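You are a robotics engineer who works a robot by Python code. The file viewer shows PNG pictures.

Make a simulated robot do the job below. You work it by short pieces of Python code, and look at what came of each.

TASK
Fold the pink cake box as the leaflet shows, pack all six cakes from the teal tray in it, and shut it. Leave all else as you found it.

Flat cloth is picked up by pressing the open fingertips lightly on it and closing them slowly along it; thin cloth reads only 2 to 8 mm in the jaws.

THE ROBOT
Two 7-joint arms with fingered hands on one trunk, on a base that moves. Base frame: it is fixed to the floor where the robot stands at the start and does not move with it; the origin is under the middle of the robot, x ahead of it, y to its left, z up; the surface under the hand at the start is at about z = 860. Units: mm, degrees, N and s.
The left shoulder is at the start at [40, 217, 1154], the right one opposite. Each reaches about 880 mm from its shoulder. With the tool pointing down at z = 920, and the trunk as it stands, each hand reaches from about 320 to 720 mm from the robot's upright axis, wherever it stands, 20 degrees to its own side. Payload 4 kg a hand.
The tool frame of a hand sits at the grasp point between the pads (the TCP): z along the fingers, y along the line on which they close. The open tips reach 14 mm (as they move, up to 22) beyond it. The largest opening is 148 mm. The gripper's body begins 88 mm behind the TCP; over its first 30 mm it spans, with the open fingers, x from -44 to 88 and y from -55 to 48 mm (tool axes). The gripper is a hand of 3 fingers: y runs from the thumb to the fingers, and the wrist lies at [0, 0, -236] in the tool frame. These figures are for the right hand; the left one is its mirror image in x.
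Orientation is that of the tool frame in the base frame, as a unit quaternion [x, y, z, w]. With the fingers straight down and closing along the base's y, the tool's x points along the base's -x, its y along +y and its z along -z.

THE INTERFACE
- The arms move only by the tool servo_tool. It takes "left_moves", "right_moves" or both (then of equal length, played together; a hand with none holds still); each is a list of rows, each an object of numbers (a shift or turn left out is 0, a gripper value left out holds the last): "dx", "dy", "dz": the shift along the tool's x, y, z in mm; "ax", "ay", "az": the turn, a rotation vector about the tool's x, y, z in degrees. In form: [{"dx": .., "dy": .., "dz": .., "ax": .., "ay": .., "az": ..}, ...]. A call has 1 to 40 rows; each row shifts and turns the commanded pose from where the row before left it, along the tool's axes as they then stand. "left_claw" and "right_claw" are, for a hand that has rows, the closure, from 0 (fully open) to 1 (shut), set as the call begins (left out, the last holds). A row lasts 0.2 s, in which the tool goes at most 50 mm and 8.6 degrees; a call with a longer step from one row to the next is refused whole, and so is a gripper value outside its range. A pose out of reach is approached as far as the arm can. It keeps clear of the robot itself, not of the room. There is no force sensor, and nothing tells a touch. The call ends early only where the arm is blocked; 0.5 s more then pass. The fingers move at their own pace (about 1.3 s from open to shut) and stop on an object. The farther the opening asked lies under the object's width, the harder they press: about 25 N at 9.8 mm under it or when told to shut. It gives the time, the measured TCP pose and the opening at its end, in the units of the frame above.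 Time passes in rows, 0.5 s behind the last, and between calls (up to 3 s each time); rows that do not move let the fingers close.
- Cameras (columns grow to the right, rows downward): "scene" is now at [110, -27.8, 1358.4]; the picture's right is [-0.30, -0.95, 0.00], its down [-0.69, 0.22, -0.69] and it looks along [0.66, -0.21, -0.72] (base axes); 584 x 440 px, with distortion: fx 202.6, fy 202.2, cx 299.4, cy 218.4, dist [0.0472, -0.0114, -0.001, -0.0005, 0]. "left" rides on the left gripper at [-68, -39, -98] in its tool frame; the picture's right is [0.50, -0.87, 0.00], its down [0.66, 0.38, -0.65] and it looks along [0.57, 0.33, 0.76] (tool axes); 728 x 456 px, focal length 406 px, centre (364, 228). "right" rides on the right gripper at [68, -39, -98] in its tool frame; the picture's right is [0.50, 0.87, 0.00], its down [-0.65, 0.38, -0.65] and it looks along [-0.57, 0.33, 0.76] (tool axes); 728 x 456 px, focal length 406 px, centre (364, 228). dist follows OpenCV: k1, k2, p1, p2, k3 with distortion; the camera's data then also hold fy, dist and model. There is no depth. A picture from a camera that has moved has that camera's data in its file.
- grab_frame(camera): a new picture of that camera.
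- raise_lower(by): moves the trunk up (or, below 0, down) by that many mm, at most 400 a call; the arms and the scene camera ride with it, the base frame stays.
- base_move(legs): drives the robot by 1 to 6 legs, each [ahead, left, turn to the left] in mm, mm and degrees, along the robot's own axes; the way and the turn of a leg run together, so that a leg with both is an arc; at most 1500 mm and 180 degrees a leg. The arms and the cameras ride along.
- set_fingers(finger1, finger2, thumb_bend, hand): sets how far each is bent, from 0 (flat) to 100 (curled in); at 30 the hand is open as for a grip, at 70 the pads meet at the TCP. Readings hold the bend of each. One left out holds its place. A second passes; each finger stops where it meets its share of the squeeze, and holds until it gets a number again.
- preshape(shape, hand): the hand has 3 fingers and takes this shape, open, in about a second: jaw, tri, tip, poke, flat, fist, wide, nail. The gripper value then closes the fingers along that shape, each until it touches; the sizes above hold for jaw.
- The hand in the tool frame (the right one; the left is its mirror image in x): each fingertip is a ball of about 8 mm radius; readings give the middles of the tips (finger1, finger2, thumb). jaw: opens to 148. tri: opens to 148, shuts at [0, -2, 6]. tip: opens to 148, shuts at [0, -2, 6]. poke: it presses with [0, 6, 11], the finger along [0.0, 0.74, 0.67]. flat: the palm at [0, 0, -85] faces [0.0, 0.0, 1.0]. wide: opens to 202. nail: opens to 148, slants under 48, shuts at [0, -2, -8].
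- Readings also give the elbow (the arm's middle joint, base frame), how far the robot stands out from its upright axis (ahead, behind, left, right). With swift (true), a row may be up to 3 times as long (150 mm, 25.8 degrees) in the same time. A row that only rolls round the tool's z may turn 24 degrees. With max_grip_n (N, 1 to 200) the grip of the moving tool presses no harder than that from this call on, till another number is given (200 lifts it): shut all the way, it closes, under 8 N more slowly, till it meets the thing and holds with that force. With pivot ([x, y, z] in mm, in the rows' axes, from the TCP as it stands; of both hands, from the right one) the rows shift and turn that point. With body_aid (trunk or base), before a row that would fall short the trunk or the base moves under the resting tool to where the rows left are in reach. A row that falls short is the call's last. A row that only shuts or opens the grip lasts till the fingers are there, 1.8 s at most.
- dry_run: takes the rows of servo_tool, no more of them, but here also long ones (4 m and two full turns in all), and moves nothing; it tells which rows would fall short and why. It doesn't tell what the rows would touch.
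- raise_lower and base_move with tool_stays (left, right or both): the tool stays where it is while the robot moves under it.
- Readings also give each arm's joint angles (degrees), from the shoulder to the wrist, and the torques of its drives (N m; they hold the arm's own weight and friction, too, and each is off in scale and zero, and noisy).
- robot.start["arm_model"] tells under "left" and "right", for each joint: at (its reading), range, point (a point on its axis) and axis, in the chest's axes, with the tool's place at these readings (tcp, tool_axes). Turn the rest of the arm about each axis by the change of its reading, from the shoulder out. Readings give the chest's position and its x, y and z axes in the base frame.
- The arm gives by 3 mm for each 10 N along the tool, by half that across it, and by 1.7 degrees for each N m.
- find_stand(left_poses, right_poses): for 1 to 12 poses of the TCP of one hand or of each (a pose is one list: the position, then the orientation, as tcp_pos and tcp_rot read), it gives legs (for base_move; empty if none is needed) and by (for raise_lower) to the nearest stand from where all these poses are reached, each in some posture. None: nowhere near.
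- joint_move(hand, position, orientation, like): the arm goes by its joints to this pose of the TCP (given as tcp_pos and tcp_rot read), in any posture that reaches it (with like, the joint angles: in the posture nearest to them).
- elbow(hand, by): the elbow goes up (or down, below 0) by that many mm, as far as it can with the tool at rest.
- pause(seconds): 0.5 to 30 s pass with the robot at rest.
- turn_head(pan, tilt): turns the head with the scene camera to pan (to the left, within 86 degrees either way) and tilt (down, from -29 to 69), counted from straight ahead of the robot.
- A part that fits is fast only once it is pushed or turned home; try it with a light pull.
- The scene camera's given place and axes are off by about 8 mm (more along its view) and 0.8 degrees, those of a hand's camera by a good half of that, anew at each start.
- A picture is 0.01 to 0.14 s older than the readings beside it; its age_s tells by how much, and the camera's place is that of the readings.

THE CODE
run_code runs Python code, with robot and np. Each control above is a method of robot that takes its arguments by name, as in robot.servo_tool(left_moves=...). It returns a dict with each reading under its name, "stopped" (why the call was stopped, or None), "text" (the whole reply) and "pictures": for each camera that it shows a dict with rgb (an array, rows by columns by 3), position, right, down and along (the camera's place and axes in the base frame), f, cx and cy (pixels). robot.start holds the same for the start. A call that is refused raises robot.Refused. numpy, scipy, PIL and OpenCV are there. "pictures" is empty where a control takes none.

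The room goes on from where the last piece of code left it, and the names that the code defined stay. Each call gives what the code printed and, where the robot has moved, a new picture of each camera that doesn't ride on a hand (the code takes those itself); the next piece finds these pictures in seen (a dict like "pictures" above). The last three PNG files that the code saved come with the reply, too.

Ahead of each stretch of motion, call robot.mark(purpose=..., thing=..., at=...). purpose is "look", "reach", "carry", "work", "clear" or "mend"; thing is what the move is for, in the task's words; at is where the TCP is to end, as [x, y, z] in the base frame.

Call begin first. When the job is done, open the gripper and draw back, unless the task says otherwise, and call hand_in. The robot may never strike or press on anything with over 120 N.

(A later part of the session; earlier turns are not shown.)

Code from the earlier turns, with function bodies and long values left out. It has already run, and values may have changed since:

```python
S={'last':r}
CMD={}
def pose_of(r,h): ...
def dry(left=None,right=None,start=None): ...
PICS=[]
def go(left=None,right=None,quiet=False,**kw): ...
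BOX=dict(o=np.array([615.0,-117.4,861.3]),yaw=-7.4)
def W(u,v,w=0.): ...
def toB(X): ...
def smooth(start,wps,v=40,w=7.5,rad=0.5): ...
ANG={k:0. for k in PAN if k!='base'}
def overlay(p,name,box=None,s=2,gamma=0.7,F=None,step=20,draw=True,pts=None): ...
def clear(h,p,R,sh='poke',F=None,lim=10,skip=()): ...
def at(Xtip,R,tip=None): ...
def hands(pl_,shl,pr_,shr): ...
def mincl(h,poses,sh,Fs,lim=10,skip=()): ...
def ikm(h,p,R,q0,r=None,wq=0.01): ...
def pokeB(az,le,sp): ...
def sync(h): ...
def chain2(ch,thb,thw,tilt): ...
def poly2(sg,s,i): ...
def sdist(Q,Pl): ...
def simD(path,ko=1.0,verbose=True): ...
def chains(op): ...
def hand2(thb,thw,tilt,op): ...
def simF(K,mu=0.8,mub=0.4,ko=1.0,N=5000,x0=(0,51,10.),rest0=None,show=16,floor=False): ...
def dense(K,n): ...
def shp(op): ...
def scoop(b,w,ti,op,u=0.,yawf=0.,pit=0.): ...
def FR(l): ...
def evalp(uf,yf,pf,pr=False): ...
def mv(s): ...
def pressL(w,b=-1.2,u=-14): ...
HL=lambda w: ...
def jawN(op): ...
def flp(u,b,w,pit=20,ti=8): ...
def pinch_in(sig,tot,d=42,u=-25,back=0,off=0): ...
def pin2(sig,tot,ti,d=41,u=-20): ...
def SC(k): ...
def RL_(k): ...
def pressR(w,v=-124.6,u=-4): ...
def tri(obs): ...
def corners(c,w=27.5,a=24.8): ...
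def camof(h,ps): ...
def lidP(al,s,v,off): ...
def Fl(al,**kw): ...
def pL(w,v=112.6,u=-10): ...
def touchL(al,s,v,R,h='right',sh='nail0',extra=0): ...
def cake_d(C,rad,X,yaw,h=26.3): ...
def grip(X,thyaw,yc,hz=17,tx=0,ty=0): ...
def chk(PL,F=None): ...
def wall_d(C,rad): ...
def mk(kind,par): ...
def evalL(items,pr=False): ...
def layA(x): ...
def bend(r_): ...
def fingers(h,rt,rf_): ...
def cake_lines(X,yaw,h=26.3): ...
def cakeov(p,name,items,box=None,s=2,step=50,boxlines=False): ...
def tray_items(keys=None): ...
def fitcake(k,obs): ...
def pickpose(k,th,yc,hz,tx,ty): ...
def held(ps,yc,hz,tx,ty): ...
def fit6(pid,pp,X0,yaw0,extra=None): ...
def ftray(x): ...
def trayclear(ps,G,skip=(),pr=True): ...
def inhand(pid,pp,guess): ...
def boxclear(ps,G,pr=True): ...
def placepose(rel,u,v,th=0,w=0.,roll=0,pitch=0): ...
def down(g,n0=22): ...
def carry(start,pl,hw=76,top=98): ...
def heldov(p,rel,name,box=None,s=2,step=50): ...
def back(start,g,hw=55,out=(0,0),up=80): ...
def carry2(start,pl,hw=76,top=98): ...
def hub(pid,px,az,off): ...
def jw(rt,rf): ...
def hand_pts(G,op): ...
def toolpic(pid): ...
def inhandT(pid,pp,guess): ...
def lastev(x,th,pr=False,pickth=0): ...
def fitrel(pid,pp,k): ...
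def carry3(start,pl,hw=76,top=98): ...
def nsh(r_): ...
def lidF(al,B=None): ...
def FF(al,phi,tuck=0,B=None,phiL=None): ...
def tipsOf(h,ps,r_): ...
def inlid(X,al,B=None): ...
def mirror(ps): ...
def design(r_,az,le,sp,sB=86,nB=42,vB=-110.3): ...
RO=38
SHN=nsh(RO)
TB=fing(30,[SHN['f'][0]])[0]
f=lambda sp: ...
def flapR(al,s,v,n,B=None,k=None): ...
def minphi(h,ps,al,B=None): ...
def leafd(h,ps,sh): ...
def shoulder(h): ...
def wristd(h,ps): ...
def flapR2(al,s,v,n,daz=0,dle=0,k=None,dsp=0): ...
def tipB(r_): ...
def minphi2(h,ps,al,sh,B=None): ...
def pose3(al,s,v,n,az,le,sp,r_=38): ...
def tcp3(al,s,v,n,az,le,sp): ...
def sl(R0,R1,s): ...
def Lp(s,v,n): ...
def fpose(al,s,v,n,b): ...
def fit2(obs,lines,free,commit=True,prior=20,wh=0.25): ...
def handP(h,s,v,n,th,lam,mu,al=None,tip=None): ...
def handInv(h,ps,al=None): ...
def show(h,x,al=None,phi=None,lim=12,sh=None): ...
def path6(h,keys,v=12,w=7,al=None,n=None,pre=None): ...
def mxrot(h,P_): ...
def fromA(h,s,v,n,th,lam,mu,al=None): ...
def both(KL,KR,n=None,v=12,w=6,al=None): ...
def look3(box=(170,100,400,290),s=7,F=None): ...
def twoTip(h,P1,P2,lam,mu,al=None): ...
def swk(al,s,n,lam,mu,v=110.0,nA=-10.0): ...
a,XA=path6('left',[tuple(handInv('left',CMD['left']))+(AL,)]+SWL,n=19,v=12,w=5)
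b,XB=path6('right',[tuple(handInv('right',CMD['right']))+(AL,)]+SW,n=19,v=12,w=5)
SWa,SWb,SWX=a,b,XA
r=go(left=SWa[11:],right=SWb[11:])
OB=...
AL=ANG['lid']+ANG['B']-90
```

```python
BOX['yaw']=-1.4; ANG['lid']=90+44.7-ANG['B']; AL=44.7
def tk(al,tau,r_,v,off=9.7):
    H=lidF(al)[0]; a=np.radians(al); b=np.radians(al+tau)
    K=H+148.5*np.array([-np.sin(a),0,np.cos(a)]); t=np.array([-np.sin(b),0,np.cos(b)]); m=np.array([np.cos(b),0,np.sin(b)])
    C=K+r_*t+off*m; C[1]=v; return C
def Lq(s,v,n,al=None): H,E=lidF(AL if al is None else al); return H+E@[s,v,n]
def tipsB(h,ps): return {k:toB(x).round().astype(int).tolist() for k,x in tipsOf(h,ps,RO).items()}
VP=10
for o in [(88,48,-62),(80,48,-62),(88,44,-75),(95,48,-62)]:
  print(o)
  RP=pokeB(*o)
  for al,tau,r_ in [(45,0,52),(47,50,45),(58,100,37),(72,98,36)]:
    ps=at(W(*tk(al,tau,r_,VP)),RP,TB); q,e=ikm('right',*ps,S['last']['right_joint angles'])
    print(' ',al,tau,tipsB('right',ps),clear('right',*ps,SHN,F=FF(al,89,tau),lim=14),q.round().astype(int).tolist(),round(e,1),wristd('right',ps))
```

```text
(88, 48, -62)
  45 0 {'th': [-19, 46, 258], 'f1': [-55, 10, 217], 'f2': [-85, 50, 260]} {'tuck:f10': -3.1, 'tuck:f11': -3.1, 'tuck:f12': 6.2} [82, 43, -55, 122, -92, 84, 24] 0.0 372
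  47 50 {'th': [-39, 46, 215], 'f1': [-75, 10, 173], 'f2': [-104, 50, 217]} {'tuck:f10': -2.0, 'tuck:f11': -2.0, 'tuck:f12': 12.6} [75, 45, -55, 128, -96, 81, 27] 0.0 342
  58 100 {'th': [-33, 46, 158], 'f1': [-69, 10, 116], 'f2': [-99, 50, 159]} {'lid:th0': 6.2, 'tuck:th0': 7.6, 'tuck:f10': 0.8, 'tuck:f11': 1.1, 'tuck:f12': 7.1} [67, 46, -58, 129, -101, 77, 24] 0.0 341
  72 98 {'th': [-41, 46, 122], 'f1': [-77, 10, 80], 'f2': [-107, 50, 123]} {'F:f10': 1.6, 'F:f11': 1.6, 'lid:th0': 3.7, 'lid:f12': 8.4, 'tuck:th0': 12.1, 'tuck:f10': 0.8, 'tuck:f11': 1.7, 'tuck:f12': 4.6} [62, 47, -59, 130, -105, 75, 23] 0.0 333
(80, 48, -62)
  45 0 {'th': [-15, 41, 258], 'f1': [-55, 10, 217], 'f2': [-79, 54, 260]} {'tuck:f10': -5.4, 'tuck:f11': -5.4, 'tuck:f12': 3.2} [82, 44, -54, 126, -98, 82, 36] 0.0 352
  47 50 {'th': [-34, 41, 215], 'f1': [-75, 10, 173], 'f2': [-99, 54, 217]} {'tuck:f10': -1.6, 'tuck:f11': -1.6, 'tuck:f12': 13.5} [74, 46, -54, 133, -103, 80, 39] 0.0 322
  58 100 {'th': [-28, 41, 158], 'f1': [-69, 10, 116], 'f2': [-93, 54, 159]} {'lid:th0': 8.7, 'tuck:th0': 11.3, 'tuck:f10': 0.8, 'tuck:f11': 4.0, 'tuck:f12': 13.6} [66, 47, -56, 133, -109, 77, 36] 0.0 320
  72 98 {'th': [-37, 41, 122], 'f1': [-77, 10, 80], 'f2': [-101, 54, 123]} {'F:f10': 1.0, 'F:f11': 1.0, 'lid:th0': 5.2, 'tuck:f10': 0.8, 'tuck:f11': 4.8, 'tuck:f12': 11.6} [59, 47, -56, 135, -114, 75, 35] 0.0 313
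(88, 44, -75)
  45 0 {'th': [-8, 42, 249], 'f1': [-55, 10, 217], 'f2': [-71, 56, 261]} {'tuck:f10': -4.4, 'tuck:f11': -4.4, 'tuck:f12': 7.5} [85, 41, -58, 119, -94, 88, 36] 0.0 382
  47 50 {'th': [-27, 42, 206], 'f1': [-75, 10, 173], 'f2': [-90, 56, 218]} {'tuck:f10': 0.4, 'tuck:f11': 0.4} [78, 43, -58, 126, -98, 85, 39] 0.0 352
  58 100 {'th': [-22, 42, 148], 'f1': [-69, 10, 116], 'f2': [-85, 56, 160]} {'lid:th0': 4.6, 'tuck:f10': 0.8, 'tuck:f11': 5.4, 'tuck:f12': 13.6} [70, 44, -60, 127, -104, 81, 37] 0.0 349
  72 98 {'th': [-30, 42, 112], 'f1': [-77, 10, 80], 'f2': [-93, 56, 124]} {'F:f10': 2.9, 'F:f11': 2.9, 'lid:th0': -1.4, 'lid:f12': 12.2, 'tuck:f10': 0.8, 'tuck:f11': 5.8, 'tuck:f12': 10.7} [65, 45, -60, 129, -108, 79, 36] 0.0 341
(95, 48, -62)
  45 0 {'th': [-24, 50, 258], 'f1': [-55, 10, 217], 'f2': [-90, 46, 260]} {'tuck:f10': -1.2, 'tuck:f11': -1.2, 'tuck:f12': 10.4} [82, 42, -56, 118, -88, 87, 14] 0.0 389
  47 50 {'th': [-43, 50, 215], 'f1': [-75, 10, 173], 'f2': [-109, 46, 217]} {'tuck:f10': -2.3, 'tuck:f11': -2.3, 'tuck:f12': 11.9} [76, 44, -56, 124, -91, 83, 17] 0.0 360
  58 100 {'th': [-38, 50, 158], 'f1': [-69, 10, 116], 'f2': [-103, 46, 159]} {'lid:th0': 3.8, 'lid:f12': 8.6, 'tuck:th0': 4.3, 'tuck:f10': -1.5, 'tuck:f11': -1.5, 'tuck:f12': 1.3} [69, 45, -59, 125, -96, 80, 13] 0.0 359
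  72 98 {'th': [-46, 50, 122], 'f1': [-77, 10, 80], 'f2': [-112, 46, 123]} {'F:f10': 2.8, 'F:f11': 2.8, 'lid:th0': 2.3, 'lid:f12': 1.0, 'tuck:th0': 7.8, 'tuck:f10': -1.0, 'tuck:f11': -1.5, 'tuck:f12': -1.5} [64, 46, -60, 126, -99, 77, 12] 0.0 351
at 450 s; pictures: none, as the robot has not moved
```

```python
RP0=pokeB(92,42,-64); RP1=pokeB(82,45,-70)
pR,RR0=CMD['right']; B0=toB(pR+RR0.apply(TB))
def Rt(C,R): return at(W(*C),R,TB)
wR=[Rt(Lq(100,-126,34),sl(RR0,RP0,0.05))+(22,),Rt(Lq(160,-128,0),sl(RR0,RP0,0.4)),Rt(Lq(196,-100,-32),sl(RR0,RP0,0.75)),Rt(Lq(201,-15,-27),RP0),Rt(tk(AL,0,52,VP,off=18),RP0)+(16,),Rt(tk(AL,0,52,VP,off=8.0),RP0)+(7,)]
PRa=smooth(CMD['right'],wR,v=32,w=7)
Fa=FF(AL,90,phiL=99)
print(len(PRa),mxrot('right',PRa))
for ps in PRa: print(inlid(tipsOf('right',ps,RO)['f1'],AL).round().astype(int).tolist(),inlid(tipsOf('right',ps,RO)['f2'],AL).round().astype(int).tolist(),clear('right',*ps,SHN,F=Fa,lim=9),hands(CMD['left'],SHN,ps,SHN))
pL,RL0=CMD['left']; TBL=TB*[-1,1,1]
def Lt(C,R): return at(W(*C),R,TBL)
for o in [None,(-75,80,94),(-80,80,80),(-85,85,70)]:
    RLb=RL0 if o is None else pokeB(*o)
    for al,tau,n_ in [(45,0,8.2),(45,30,12.5),(45,50,19.5)]:
        ps=Lt(Lq(154,92,n_,al),RLb); print(o,tau,tipsB('left',ps),clear('left',*ps,SHN,F=FF(al,88,tau),lim=9),hands(ps,SHN,Rt(tk(al,tau,52-tau*0.14,VP),RP0),SHN),ikm('left',*ps,S['last']['left_joint angles'])[0].round())
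```

```text
14 6.8384442083121355
[82, -115, 39] [121, -98, -11] {'lid:f20': 0.9, 'lid:f21': 6.4, 'tuck:f20': 7.6, 'tuck:f21': 7.6, 'fR:f10': -1.5, 'fR:f20': 5.1, 'fR:f21': 7.2} (173.3, 'f20', 'f20')
[100, -124, 33] [141, -105, -15] {'lid:f20': 5.3, 'tuck:f20': 7.2, 'fR:f10': 7.7, 'fR:f20': 6.0} (182.5, 'f20', 'f20')
[122, -127, 22] [164, -103, -23] {} (185.5, 'f20', 'f20')
[144, -128, 9] [188, -99, -30] {} (189.5, 'f20', 'f20')
[163, -125, -3] [209, -92, -38] {} (190.4, 'f20', 'f20')
[177, -115, -15] [224, -79, -43] {} (185.4, 'f20', 'f20')
[190, -104, -27] [238, -65, -49] {} (180.6, 'f20', 'th0')
[197, -83, -31] [246, -42, -48] {} (161.2, 'f20', 'th0')
[199, -54, -29] [248, -12, -41] {} (133.6, 'f20', 'th0')
[200, -25, -27] [250, 18, -35] {} (109.3, 'f20', 'th0')
[201, -5, -23] [250, 38, -30] {} (94.0, 'f20', 'th0')
[201, 8, -18] [250, 50, -24] {'tuck:f10': 7.5, 'tuck:f11': 7.5} (83.9, 'f21', 'th0')
[200, 10, -11] [250, 53, -18] {'tuck:f10': 0.9, 'tuck:f11': 0.9} (79.2, 'f21', 'th0')
[201, 10, -8] [250, 53, -14] {'tuck:f10': -2.5, 'tuck:f11': -2.5} (77.6, 'f21', 'th0')
None 0 {'th': [23, 102, 201], 'f1': [-35, 92, 171], 'f2': [-27, 75, 234]} {'lid:f10': 1.6, 'tuck:f10': -0.4} (13.4, 'f20', 'th0') [  58.   49.  -54.  140. -133.   49.  103.]
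None 30 {'th': [20, 102, 198], 'f1': [-38, 92, 168], 'f2': [-30, 75, 231]} {'lid:f10': 5.3, 'tuck:f10': -1.0} (6.4, 'f20', 'th0') [  57.   49.  -54.  141. -134.   49.  104.]
None 50 {'th': [15, 102, 193], 'f1': [-43, 92, 163], 'f2': [-35, 75, 226]} {'tuck:f10': -1.0, 'tuck:f11': 7.9} (8.3, 'f20', 'th0') [  56.   49.  -54.  142. -136.   49.  104.]
(-75, 80, 94) 0 {'th': [23, 102, 200], 'f1': [-35, 92, 171], 'f2': [-28, 82, 236]} {'lid:f10': 1.6, 'tuck:f10': -0.4} (18.8, 'f20', 'th0') [  52.   51.  -53.  138. -125.   36.   98.]
(-75, 80, 94) 30 {'th': [20, 102, 196], 'f1': [-38, 92, 168], 'f2': [-31, 82, 233]} {'lid:f10': 5.3, 'tuck:f10': -1.0} (13.5, 'f20', 'th0') [  51.   51.  -53.  138. -126.   36.   99.]
(-75, 80, 94) 50 {'th': [15, 102, 192], 'f1': [-43, 92, 163], 'f2': [-36, 82, 228]} {'tuck:f10': -1.0} (15.7, 'f20', 'th0') [  50.   51.  -52.  139. -128.   37.   99.]
(-80, 80, 80) 0 {'th': [16, 94, 213], 'f1': [-35, 92, 171], 'f2': [-44, 79, 235]} {'lid:f10': 1.6, 'tuck:f10': -0.4, 'fL:f10': 8.4, 'fL:f11': 8.5} (23.8, 'f20', 'th0') [  58.   53.  -59.  135. -112.   30.   76.]
(-80, 80, 80) 30 {'th': [13, 94, 210], 'f1': [-38, 92, 168], 'f2': [-47, 79, 232]} {'lid:f10': 5.3, 'tuck:f10': -1.0} (13.4, 'f20', 'th0') [  58.   53.  -60.  136. -113.   30.   77.]
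(-80, 80, 80) 50 {'th': [8, 94, 205], 'f1': [-43, 92, 163], 'f2': [-52, 79, 227]} {'tuck:f10': -1.0} (16.9, 'f20', 'th0') [  57.   53.  -60.  137. -115.   30.   78.]
(-85, 85, 70) 0 {'th': [7, 91, 221], 'f1': [-35, 92, 171], 'f2': [-57, 85, 233]} {'lid:f10': 1.6, 'tuck:f10': -0.4, 'fL:f10': 3.6, 'fL:f11': 3.6} (30.2, 'f20', 'f20') [ 48.  50. -50. 132. -93.  32.  42.]
(-85, 85, 70) 30 {'th': [4, 91, 218], 'f1': [-38, 92, 168], 'f2': [-60, 85, 230]} {'lid:f10': 5.3, 'tuck:f10': -1.0, 'fL:f10': 4.9, 'fL:f11': 4.9} (25.2, 'f20', 'th0') [ 48.  51. -50. 133. -93.  31.  43.]
(-85, 85, 70) 50 {'th': [-1, 91, 213], 'f1': [-43, 92, 163], 'f2': [-65, 85, 225]} {'tuck:f10': -1.0, 'fL:f10': 7.2, 'fL:f11': 7.2} (28.0, 'f20', 'th0') [ 48.  51. -52. 133. -94.  29.  44.]
at 450 s; pictures: none, as the robot has not moved
```

```python
VP=4
wR=[Rt(Lq(98,-128,34),sl(RR0,RP0,0.03))+(20,),Rt(Lq(160,-128,0),sl(RR0,RP0,0.4)),Rt(Lq(196,-100,-32),sl(RR0,RP0,0.75)),Rt(Lq(201,-20,-27),RP0),Rt(tk(AL,0,51,VP,off=18),RP0)+(16,),Rt(tk(AL,0,51,VP,off=9.5),RP0)+(8,)]
PRa=smooth(CMD['right'],wR,v=32,w=7)
print(mincl('right',PRa[1:],SHN,Fa,lim=8))
rr=dry(right=PRa)
if 'every row' in rr['text']:
    robot.mark(purpose='reach',thing="front tuck of the box's lid",at=PRa[-1][0].round().tolist())
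    r=go(right=PRa); print(r['left_fingertips'],r['right_fingertips'])
    look3(box=(190,150,400,310),s=8,F=Fa)
```

```text
{'lid:f20': 4.9, 'fR:f20': 5.4, 'tuck:f10': -1.0, 'tuck:f11': -1.0}
every row is in reach
right fingertips at the last pose, as now bent (base frame): [[420.0, -94.0, 1079.0], [391.0, -51.0, 1119.0], [456.0, -53.0, 1116.0]]
left [500.9   9.7 982.8] err [ 1.7  2.5 -0.5] [-0.1  0.3 -0.6] w 59.5 bend [56.0, 55.0, 45.0] q [49, 53, -60, 130, -123, 33, 88]
right [ 421.6  -64.4 1101.9] err [-1.   0.5 -1.4] [-0.1 -0.2  0. ] w 60.0 bend [56.0, 55.0, 46.0] q [84, 40, -54, 120, -95, 95, 22]
[[-32.4, 17.5, -1.8], [32.5, 19.1, -1.1], [-0.2, -37.6, -1.2]] [[32.6, 19.0, -0.9], [-33.1, 18.7, -0.8], [-0.2, -37.1, -1.7]]
pic scene 364
pic left 365
pic right 366
at 454 s; pictures: scene, a.png, b.png, c.png
```

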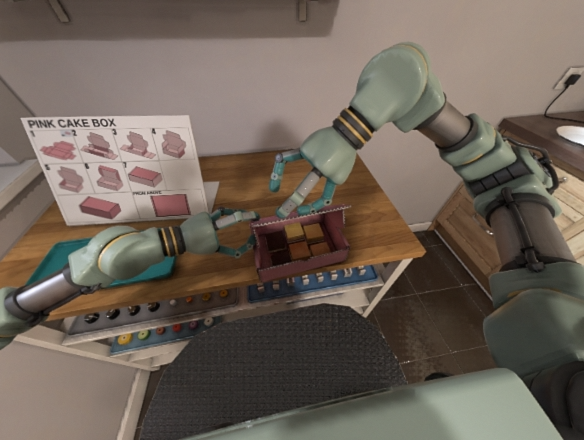

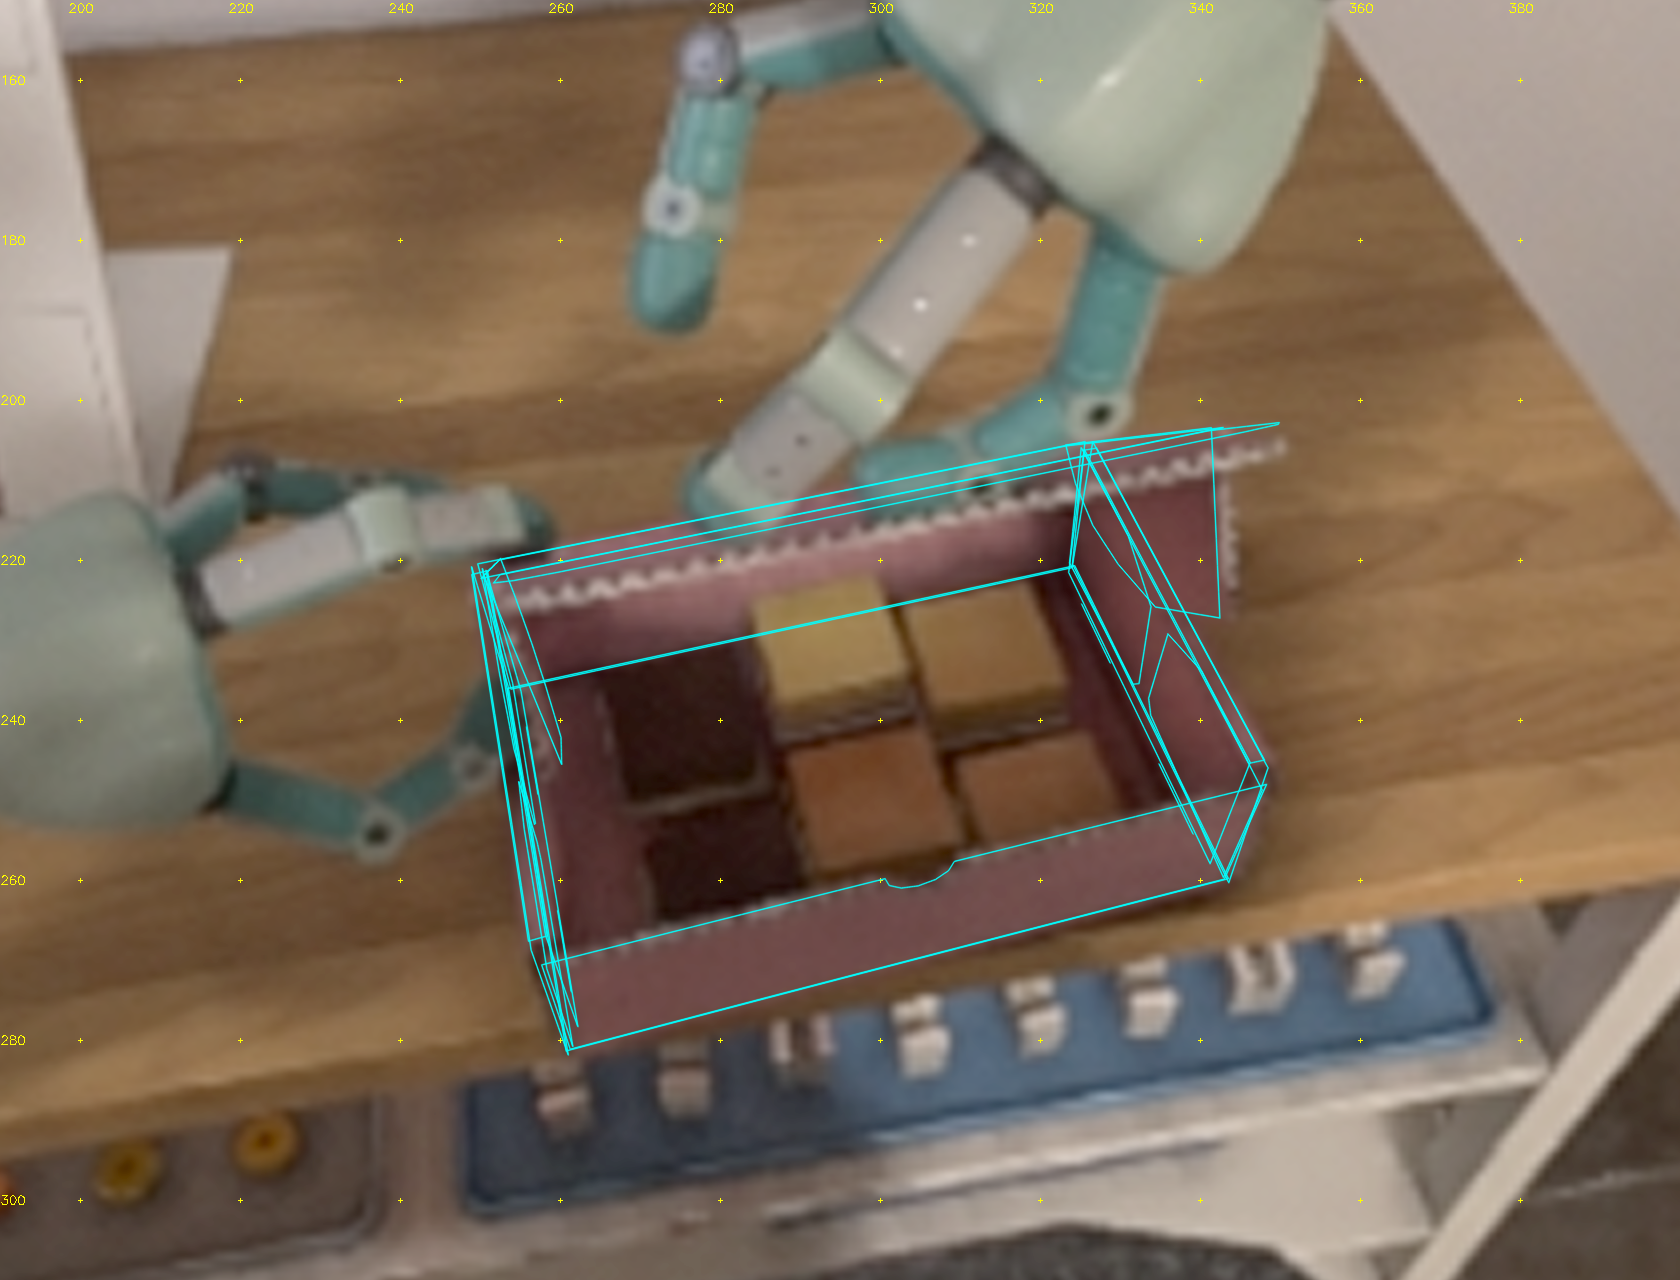

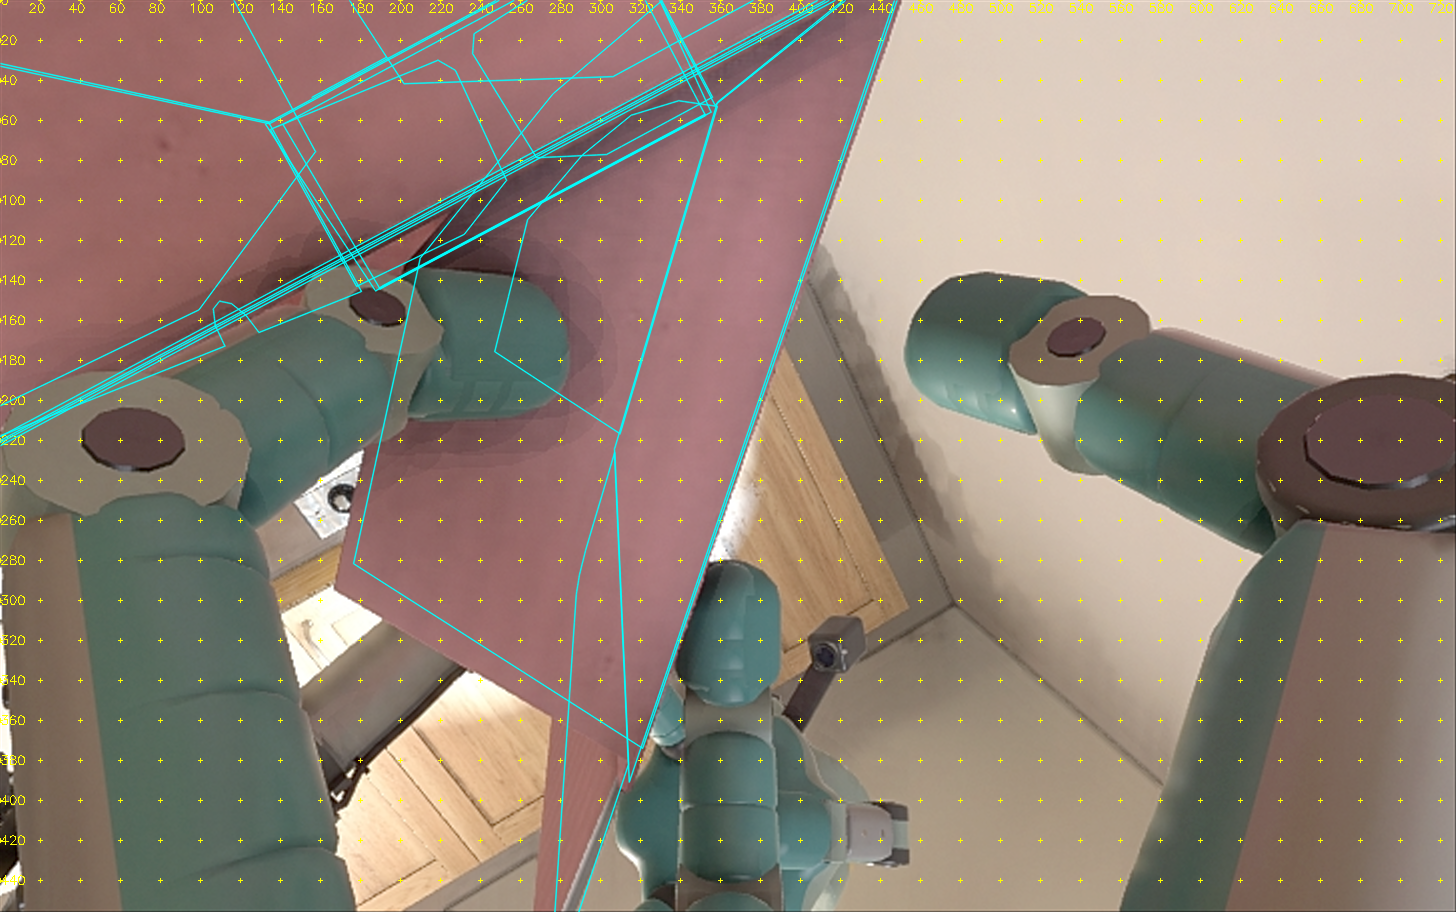

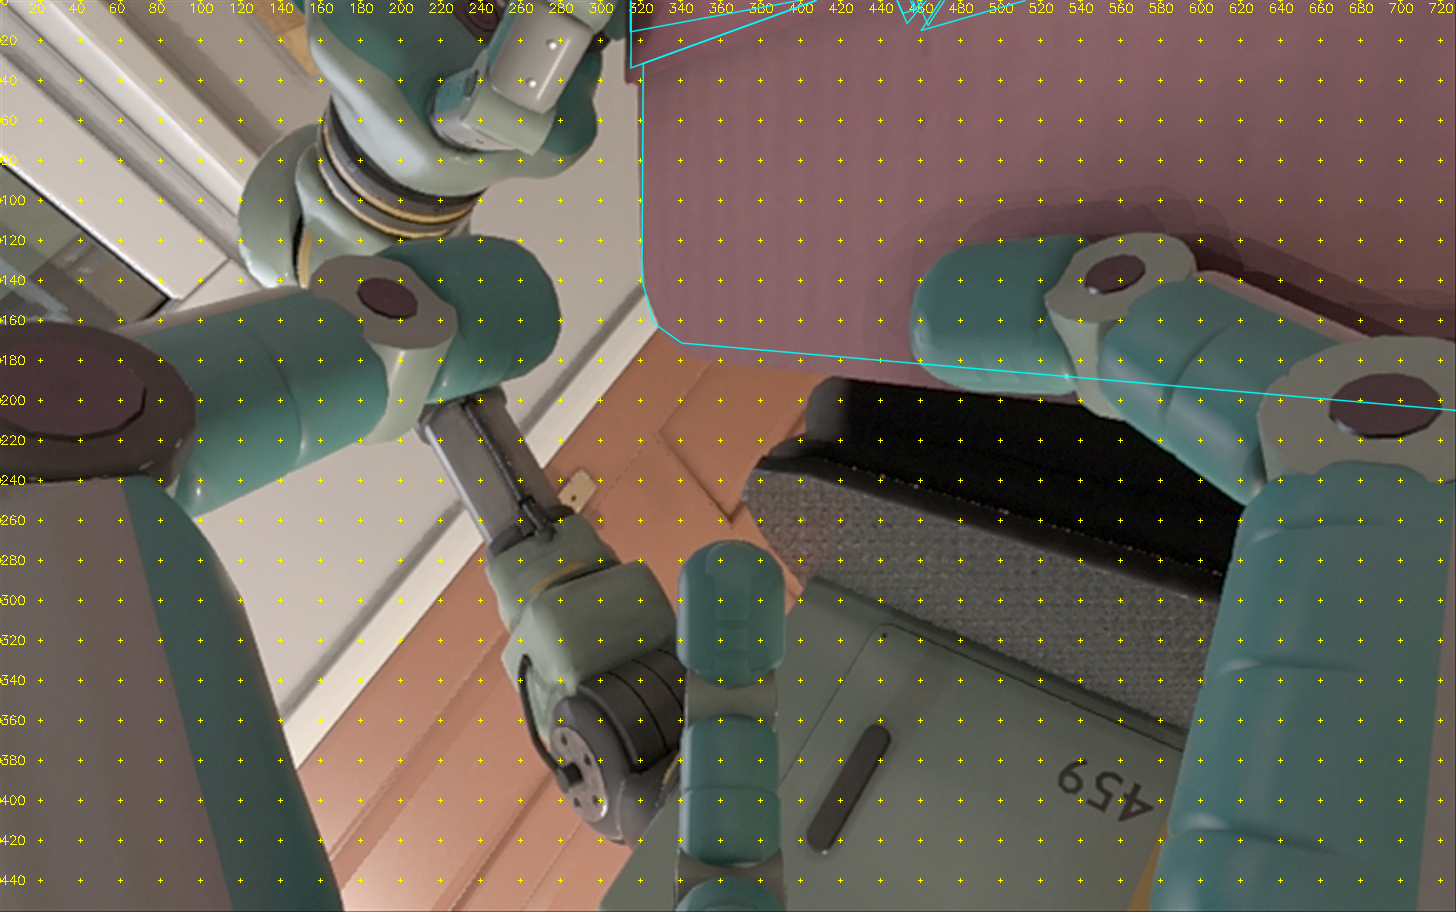

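```python
ANG['fR']=87; ANG['fL']=95
OB={364:{'FL':(261.5,281.6),'FR':(345.2,259.8),'FWl':(257.7,270.5),'FWr':(348.8,249.0),'nL':(301.2,260.2),'nR':(309.4,258.0),('tuck',351,-97,-0.8):(350.2,205.7),('tuck',351,97,-0.8):(252.2,225.6),('fR',267,-166,-1):(344,227.5)},
 365:{('lid',294,107,-0.8):(312,396),('fL',267,166,-1):(167,294)},366:{('lid',294,107,-1.7):(313,41)}}
fit2(OB,[(365,'lid',(150,107,-1.7),(280,107,-1.7),[(450,0),(409,122)]),(365,'tuck',(295,102,-1.7),(335,102,-1.7),[(291,455)]),(366,'tuck',(354,-30,-1.7),(354,80,-1.7),[(345,176),(530,201)]),(366,'tuck',(295,102,-1.7),(335,102,-1.7),[(319,50),(320,130)])],['x','y','yaw','lid','fL','fR','B','tuck'])
AL=ANG['lid']+ANG['B']-90
for h in CMD: print(h,clear(h,*pose_of(S['last'],h),SHN,lim=6),{k:inlid(x,AL).round(1).tolist() for k,x in tipsOf(h,pose_of(S['last'],h),RO).items()},{k:inlid(x,AL).round(1).tolist() for k,x in tipsOf(h,CMD[h],RO).items()})
overlay(PICS[364],'a.png',(220,180,370,290),11)
```

```text
res [-0.6, 0.3, -1.5, 1.4, -0.3, 0.0, -0.4, -0.2, -0.7, -0.1, -0.4, 0.1, 0.5, -0.5, 2.0, -1.3, 0.1, 0.6, 0.3, 0.3, 0.3, 0.3, -0.0, -0.2, -0.6, -0.5, -0.8, -0.3, -1.6, 0.2, 0.6]
[473.2 -99.  861.8] -2.01 {'B': 88.5, 'lid': 45.9, 'tuck': 3.7, 'fL': 96.8, 'fR': 89.0} alpha 44.4 T [-143.9    0.6    0. ]
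left {'lid:f20': 1.3, 'fL:f10': 0.2, 'oL:f10': 5.4, 'oL:f11': 5.4, 'sL:f10': 5.3, 'sL:f11': 5.4} {'th': [49.2, 122.1, -23.4], 'f1': [69.0, 112.4, 38.7], 'f2': [108.2, 95.4, -11.4]} {'th': [50.9, 120.0, -22.6], 'f1': [70.3, 109.7, 39.4], 'f2': [109.6, 92.7, -10.6]}
right {'tuck:f10': 1.7, 'tuck:f11': 1.7} {'th': [198.8, 46.4, -59.2], 'f1': [197.0, 4.1, -8.8], 'f2': [246.9, 46.8, -14.2]} {'th': [199.0, 45.8, -60.9], 'f1': [197.3, 3.7, -10.4], 'f2': [247.2, 46.3, -16.1]}
at 454 s; pictures: a.png
```

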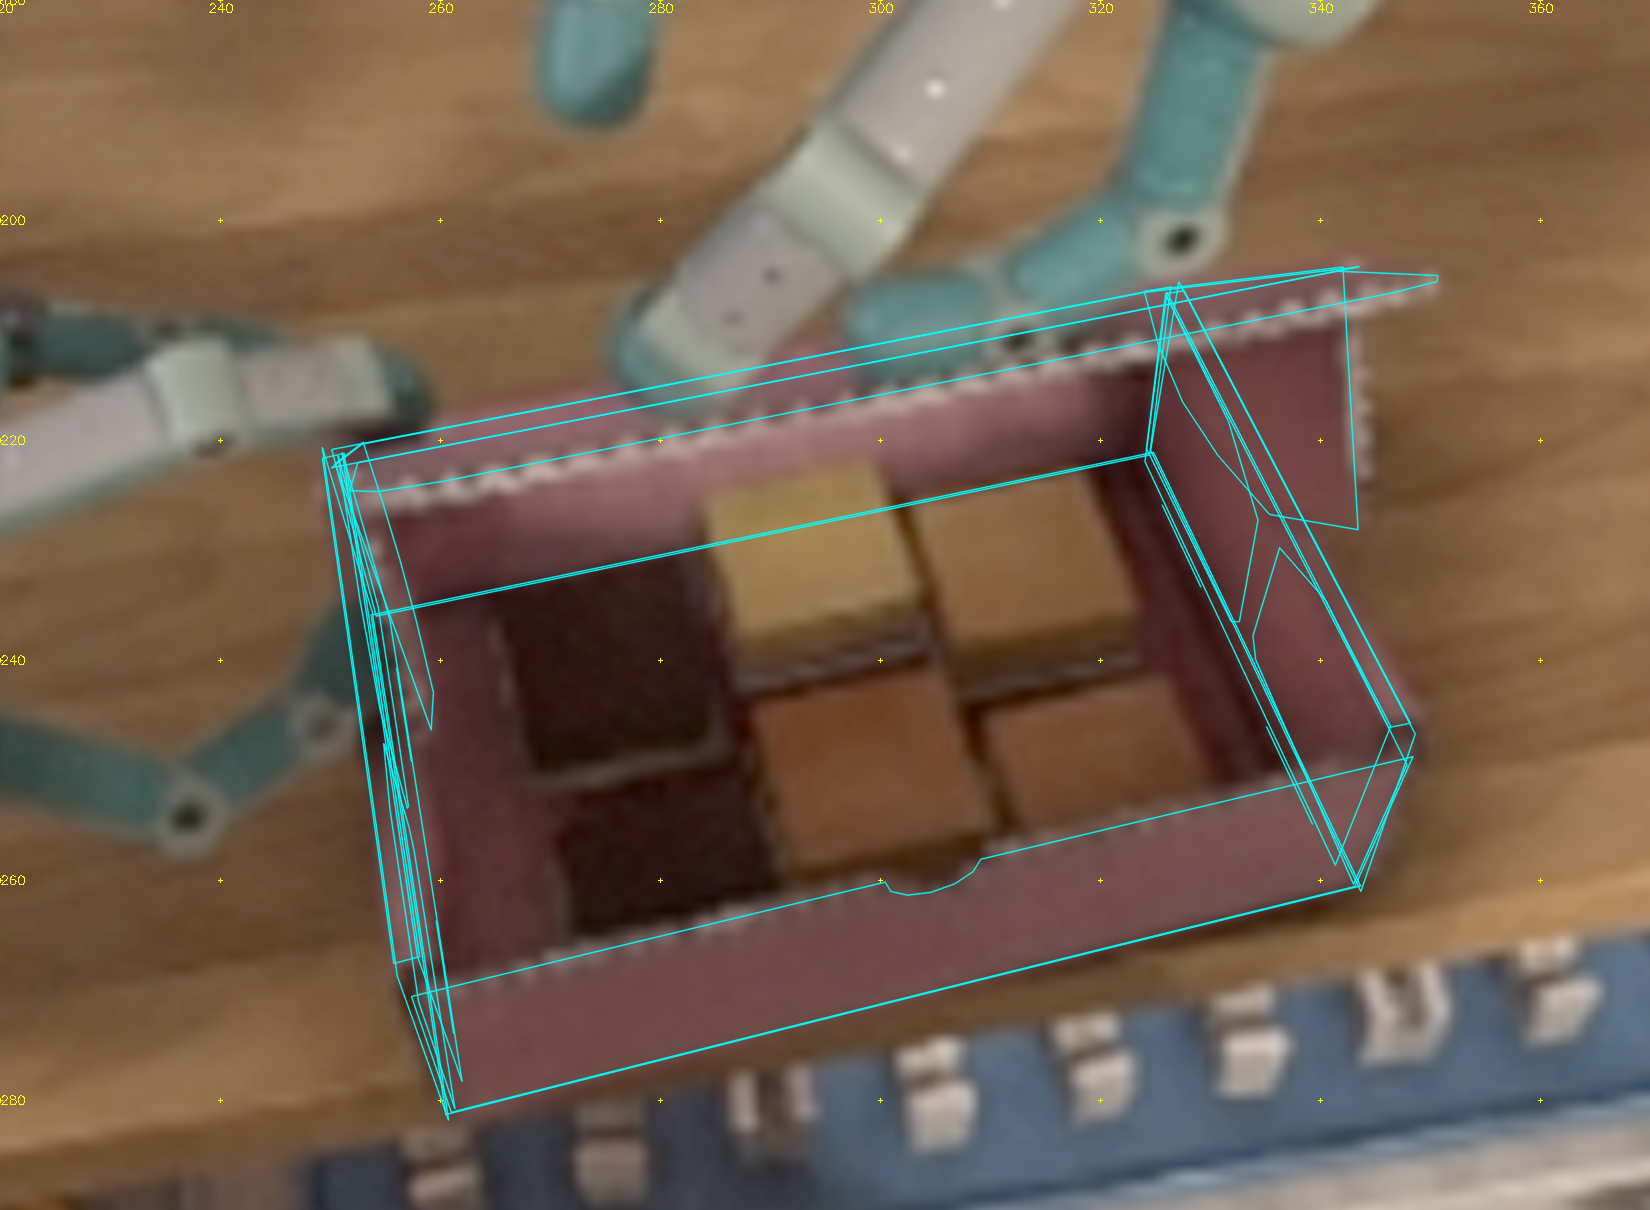

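```python
pL,RL0=CMD['left']; RLb=pokeB(-83,80,87)
wL=[Lt(Lq(92,127,34),sl(RL0,RLb,0.15))+(18,),Lt(Lq(150,128,22),sl(RL0,RLb,0.85)),Lt(Lq(157,114,17),RLb)+(16,),Lt(Lq(156,92,15),RLb)+(12,)]
PLb=smooth(CMD['left'],wL,v=28,w=6)
Fb=FF(AL,88,4)
for ps in PLb: print(inlid(tipsOf('left',ps,RO)['f1'],AL).round().astype(int).tolist(),inlid(tipsOf('left',ps,RO)['f2'],AL).round().astype(int).tolist(),clear('left',*ps,SHN,F=Fb,lim=9),hands(ps,SHN,CMD['right'],SHN))
def brace(al,tau,s=156): return Lt(Lq(s,92,(8.2+(s-149)*np.sin(np.radians(tau)))/np.cos(np.radians(tau)),al),RLb)
def push(al,tau):
    t=np.clip((tau-20)/80,0,1); return Rt(tk(al,tau,49.5-0.13*(al+tau-48),VP,off=12.5-2.8*min(1,tau/60)),sl(RP0,RP1,t))
print(toB(CMD['right'][0]).round(1),toB(push(AL,4)[0]).round(1))
for al,tau in [(46,6),(46.5,14),(46.5,22),(46.5,36),(46.5,50)]:
    F_=FF(al,88,tau); print(al,tau,tipsB('left',brace(al,tau))['f1'],tipsB('right',push(al,tau))['f1'],clear('left',*brace(al,tau),SHN,F=F_,lim=8),clear('right',*push(al,tau),SHN,F=F_,lim=8),hands(brace(al,tau),SHN,push(al,tau),SHN))
rr=dry(left=PLb+[brace(46.5,22),brace(46.5,50)])
```

```text
[77, 115, 38] [116, 98, -12] {'lid:f20': 1.8, 'lid:f21': 7.1, 'fL:f10': -3.3, 'fL:f20': 5.6, 'fL:f21': 7.7} (79.2, 'f20', 'th0')
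[91, 124, 34] [132, 108, -15] {'lid:f20': 4.6, 'fL:f10': 6.3, 'fL:f20': 5.1} (76.6, 'f20', 'th0')
[113, 127, 30] [156, 112, -18] {} (70.4, 'f20', 'th0')
[138, 128, 25] [183, 114, -21] {} (63.6, 'f20', 'th0')
[153, 121, 20] [200, 109, -25] {} (55.9, 'f20', 'th0')
[157, 109, 17] [204, 97, -27] {'tuck:f10': 8.8} (44.8, 'f20', 'th0')
[156, 98, 16] [204, 86, -28] {'lid:f10': 9.0, 'tuck:f10': 6.3} (34.9, 'f20', 'th0')
[156, 92, 15] [204, 80, -29] {'lid:f10': 8.4, 'tuck:f10': 5.8} (30.3, 'f20', 'th0')
[-51.7  32.2 241.5] [-53.8  32.6 241.4]
46 6 [-41, 92, 170] [-60, 4, 211] {'lid:f10': 3.4, 'tuck:f10': -0.6} {'tuck:f10': 2.0, 'tuck:f11': 2.0} (23.4, 'f20', 'th0')
46.5 14 [-43, 92, 168] [-66, 4, 204] {'lid:f10': 4.4, 'tuck:f10': -0.8} {'tuck:f10': 1.8, 'tuck:f11': 1.8} (20.5, 'f20', 'th0')
46.5 22 [-44, 92, 167] [-70, 4, 198] {'lid:f10': 5.6, 'tuck:f10': -0.9} {'tuck:f10': 1.4, 'tuck:f11': 1.4} (19.3, 'f20', 'th0')
46.5 36 [-46, 92, 164] [-73, 4, 187] {'tuck:f10': -1.2} {'tuck:f10': 0.7, 'tuck:f11': 0.7} (21.7, 'f20', 'th0')
46.5 50 [-50, 92, 160] [-74, 4, 176] {'tuck:f10': -1.5} {'tuck:f10': 0.5, 'tuck:f11': 0.5} (27.1, 'f20', 'th0')
every row is in reach
left fingertips at the last pose, as now bent (base frame): [[428.0, -3.0, 1022.0], [424.0, -15.0, 1086.0], [482.0, -5.0, 1057.0]]
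at 454 s; pictures: scene
```

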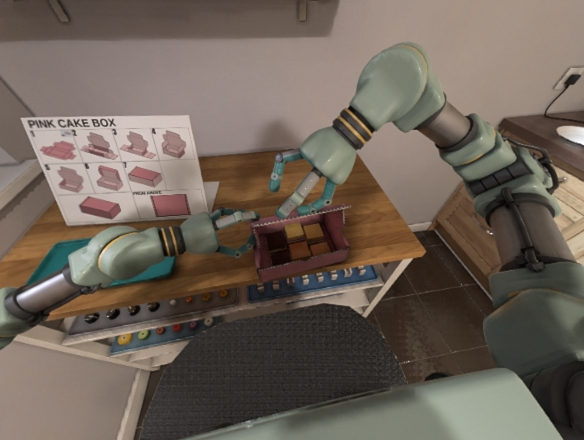

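```python
robot.mark(purpose='reach',thing="front tuck of the box's lid",at=PLb[-1][0].round().tolist())
r=go(left=PLb,quiet=True)
if not r['stopped']:
    seq=[(45.3,4),(46,6),(46.5,10),(46.5,15),(46.5,20),(46.5,24)]
    a=[PLb[-1]]*2+[brace(*k) for k in seq[2:]]; b=[push(*k) for k in seq]
    robot.mark(purpose='work',thing="front tuck of the box's lid",at=b[-1][0].round().tolist())
    r=go(left=a,right=b); print(r['left_fingertips'],r['right_fingertips'])
    look3(box=(190,150,400,310),s=8,F=FF(46.5,88,24))
```

```text
left [ 450.8   -9.8 1059.3] err [ 0.7  0.5 -2.5] [-0.1  0.1  0.2] w 60.7 bend [53.0, 55.0, 45.0] q [58, 54, -61, 134, -102, 29, 73]
right [ 405.   -65.7 1084.5] err [-0.8 -1.6  1. ] [-0.2 -0.3  0.2] w 59.5 bend [56.0, 55.0, 46.0] q [81, 41, -54, 125, -97, 92, 25]
[[-36.2, 20.4, -1.0], [32.5, 19.1, -1.1], [-0.2, -37.6, -1.2]] [[30.8, 17.9, -0.4], [-33.1, 18.7, -0.8], [-0.2, -37.1, -1.7]]
pic scene 367
pic left 368
pic right 369
at 459 s; pictures: scene, a.png, b.png, c.png
```

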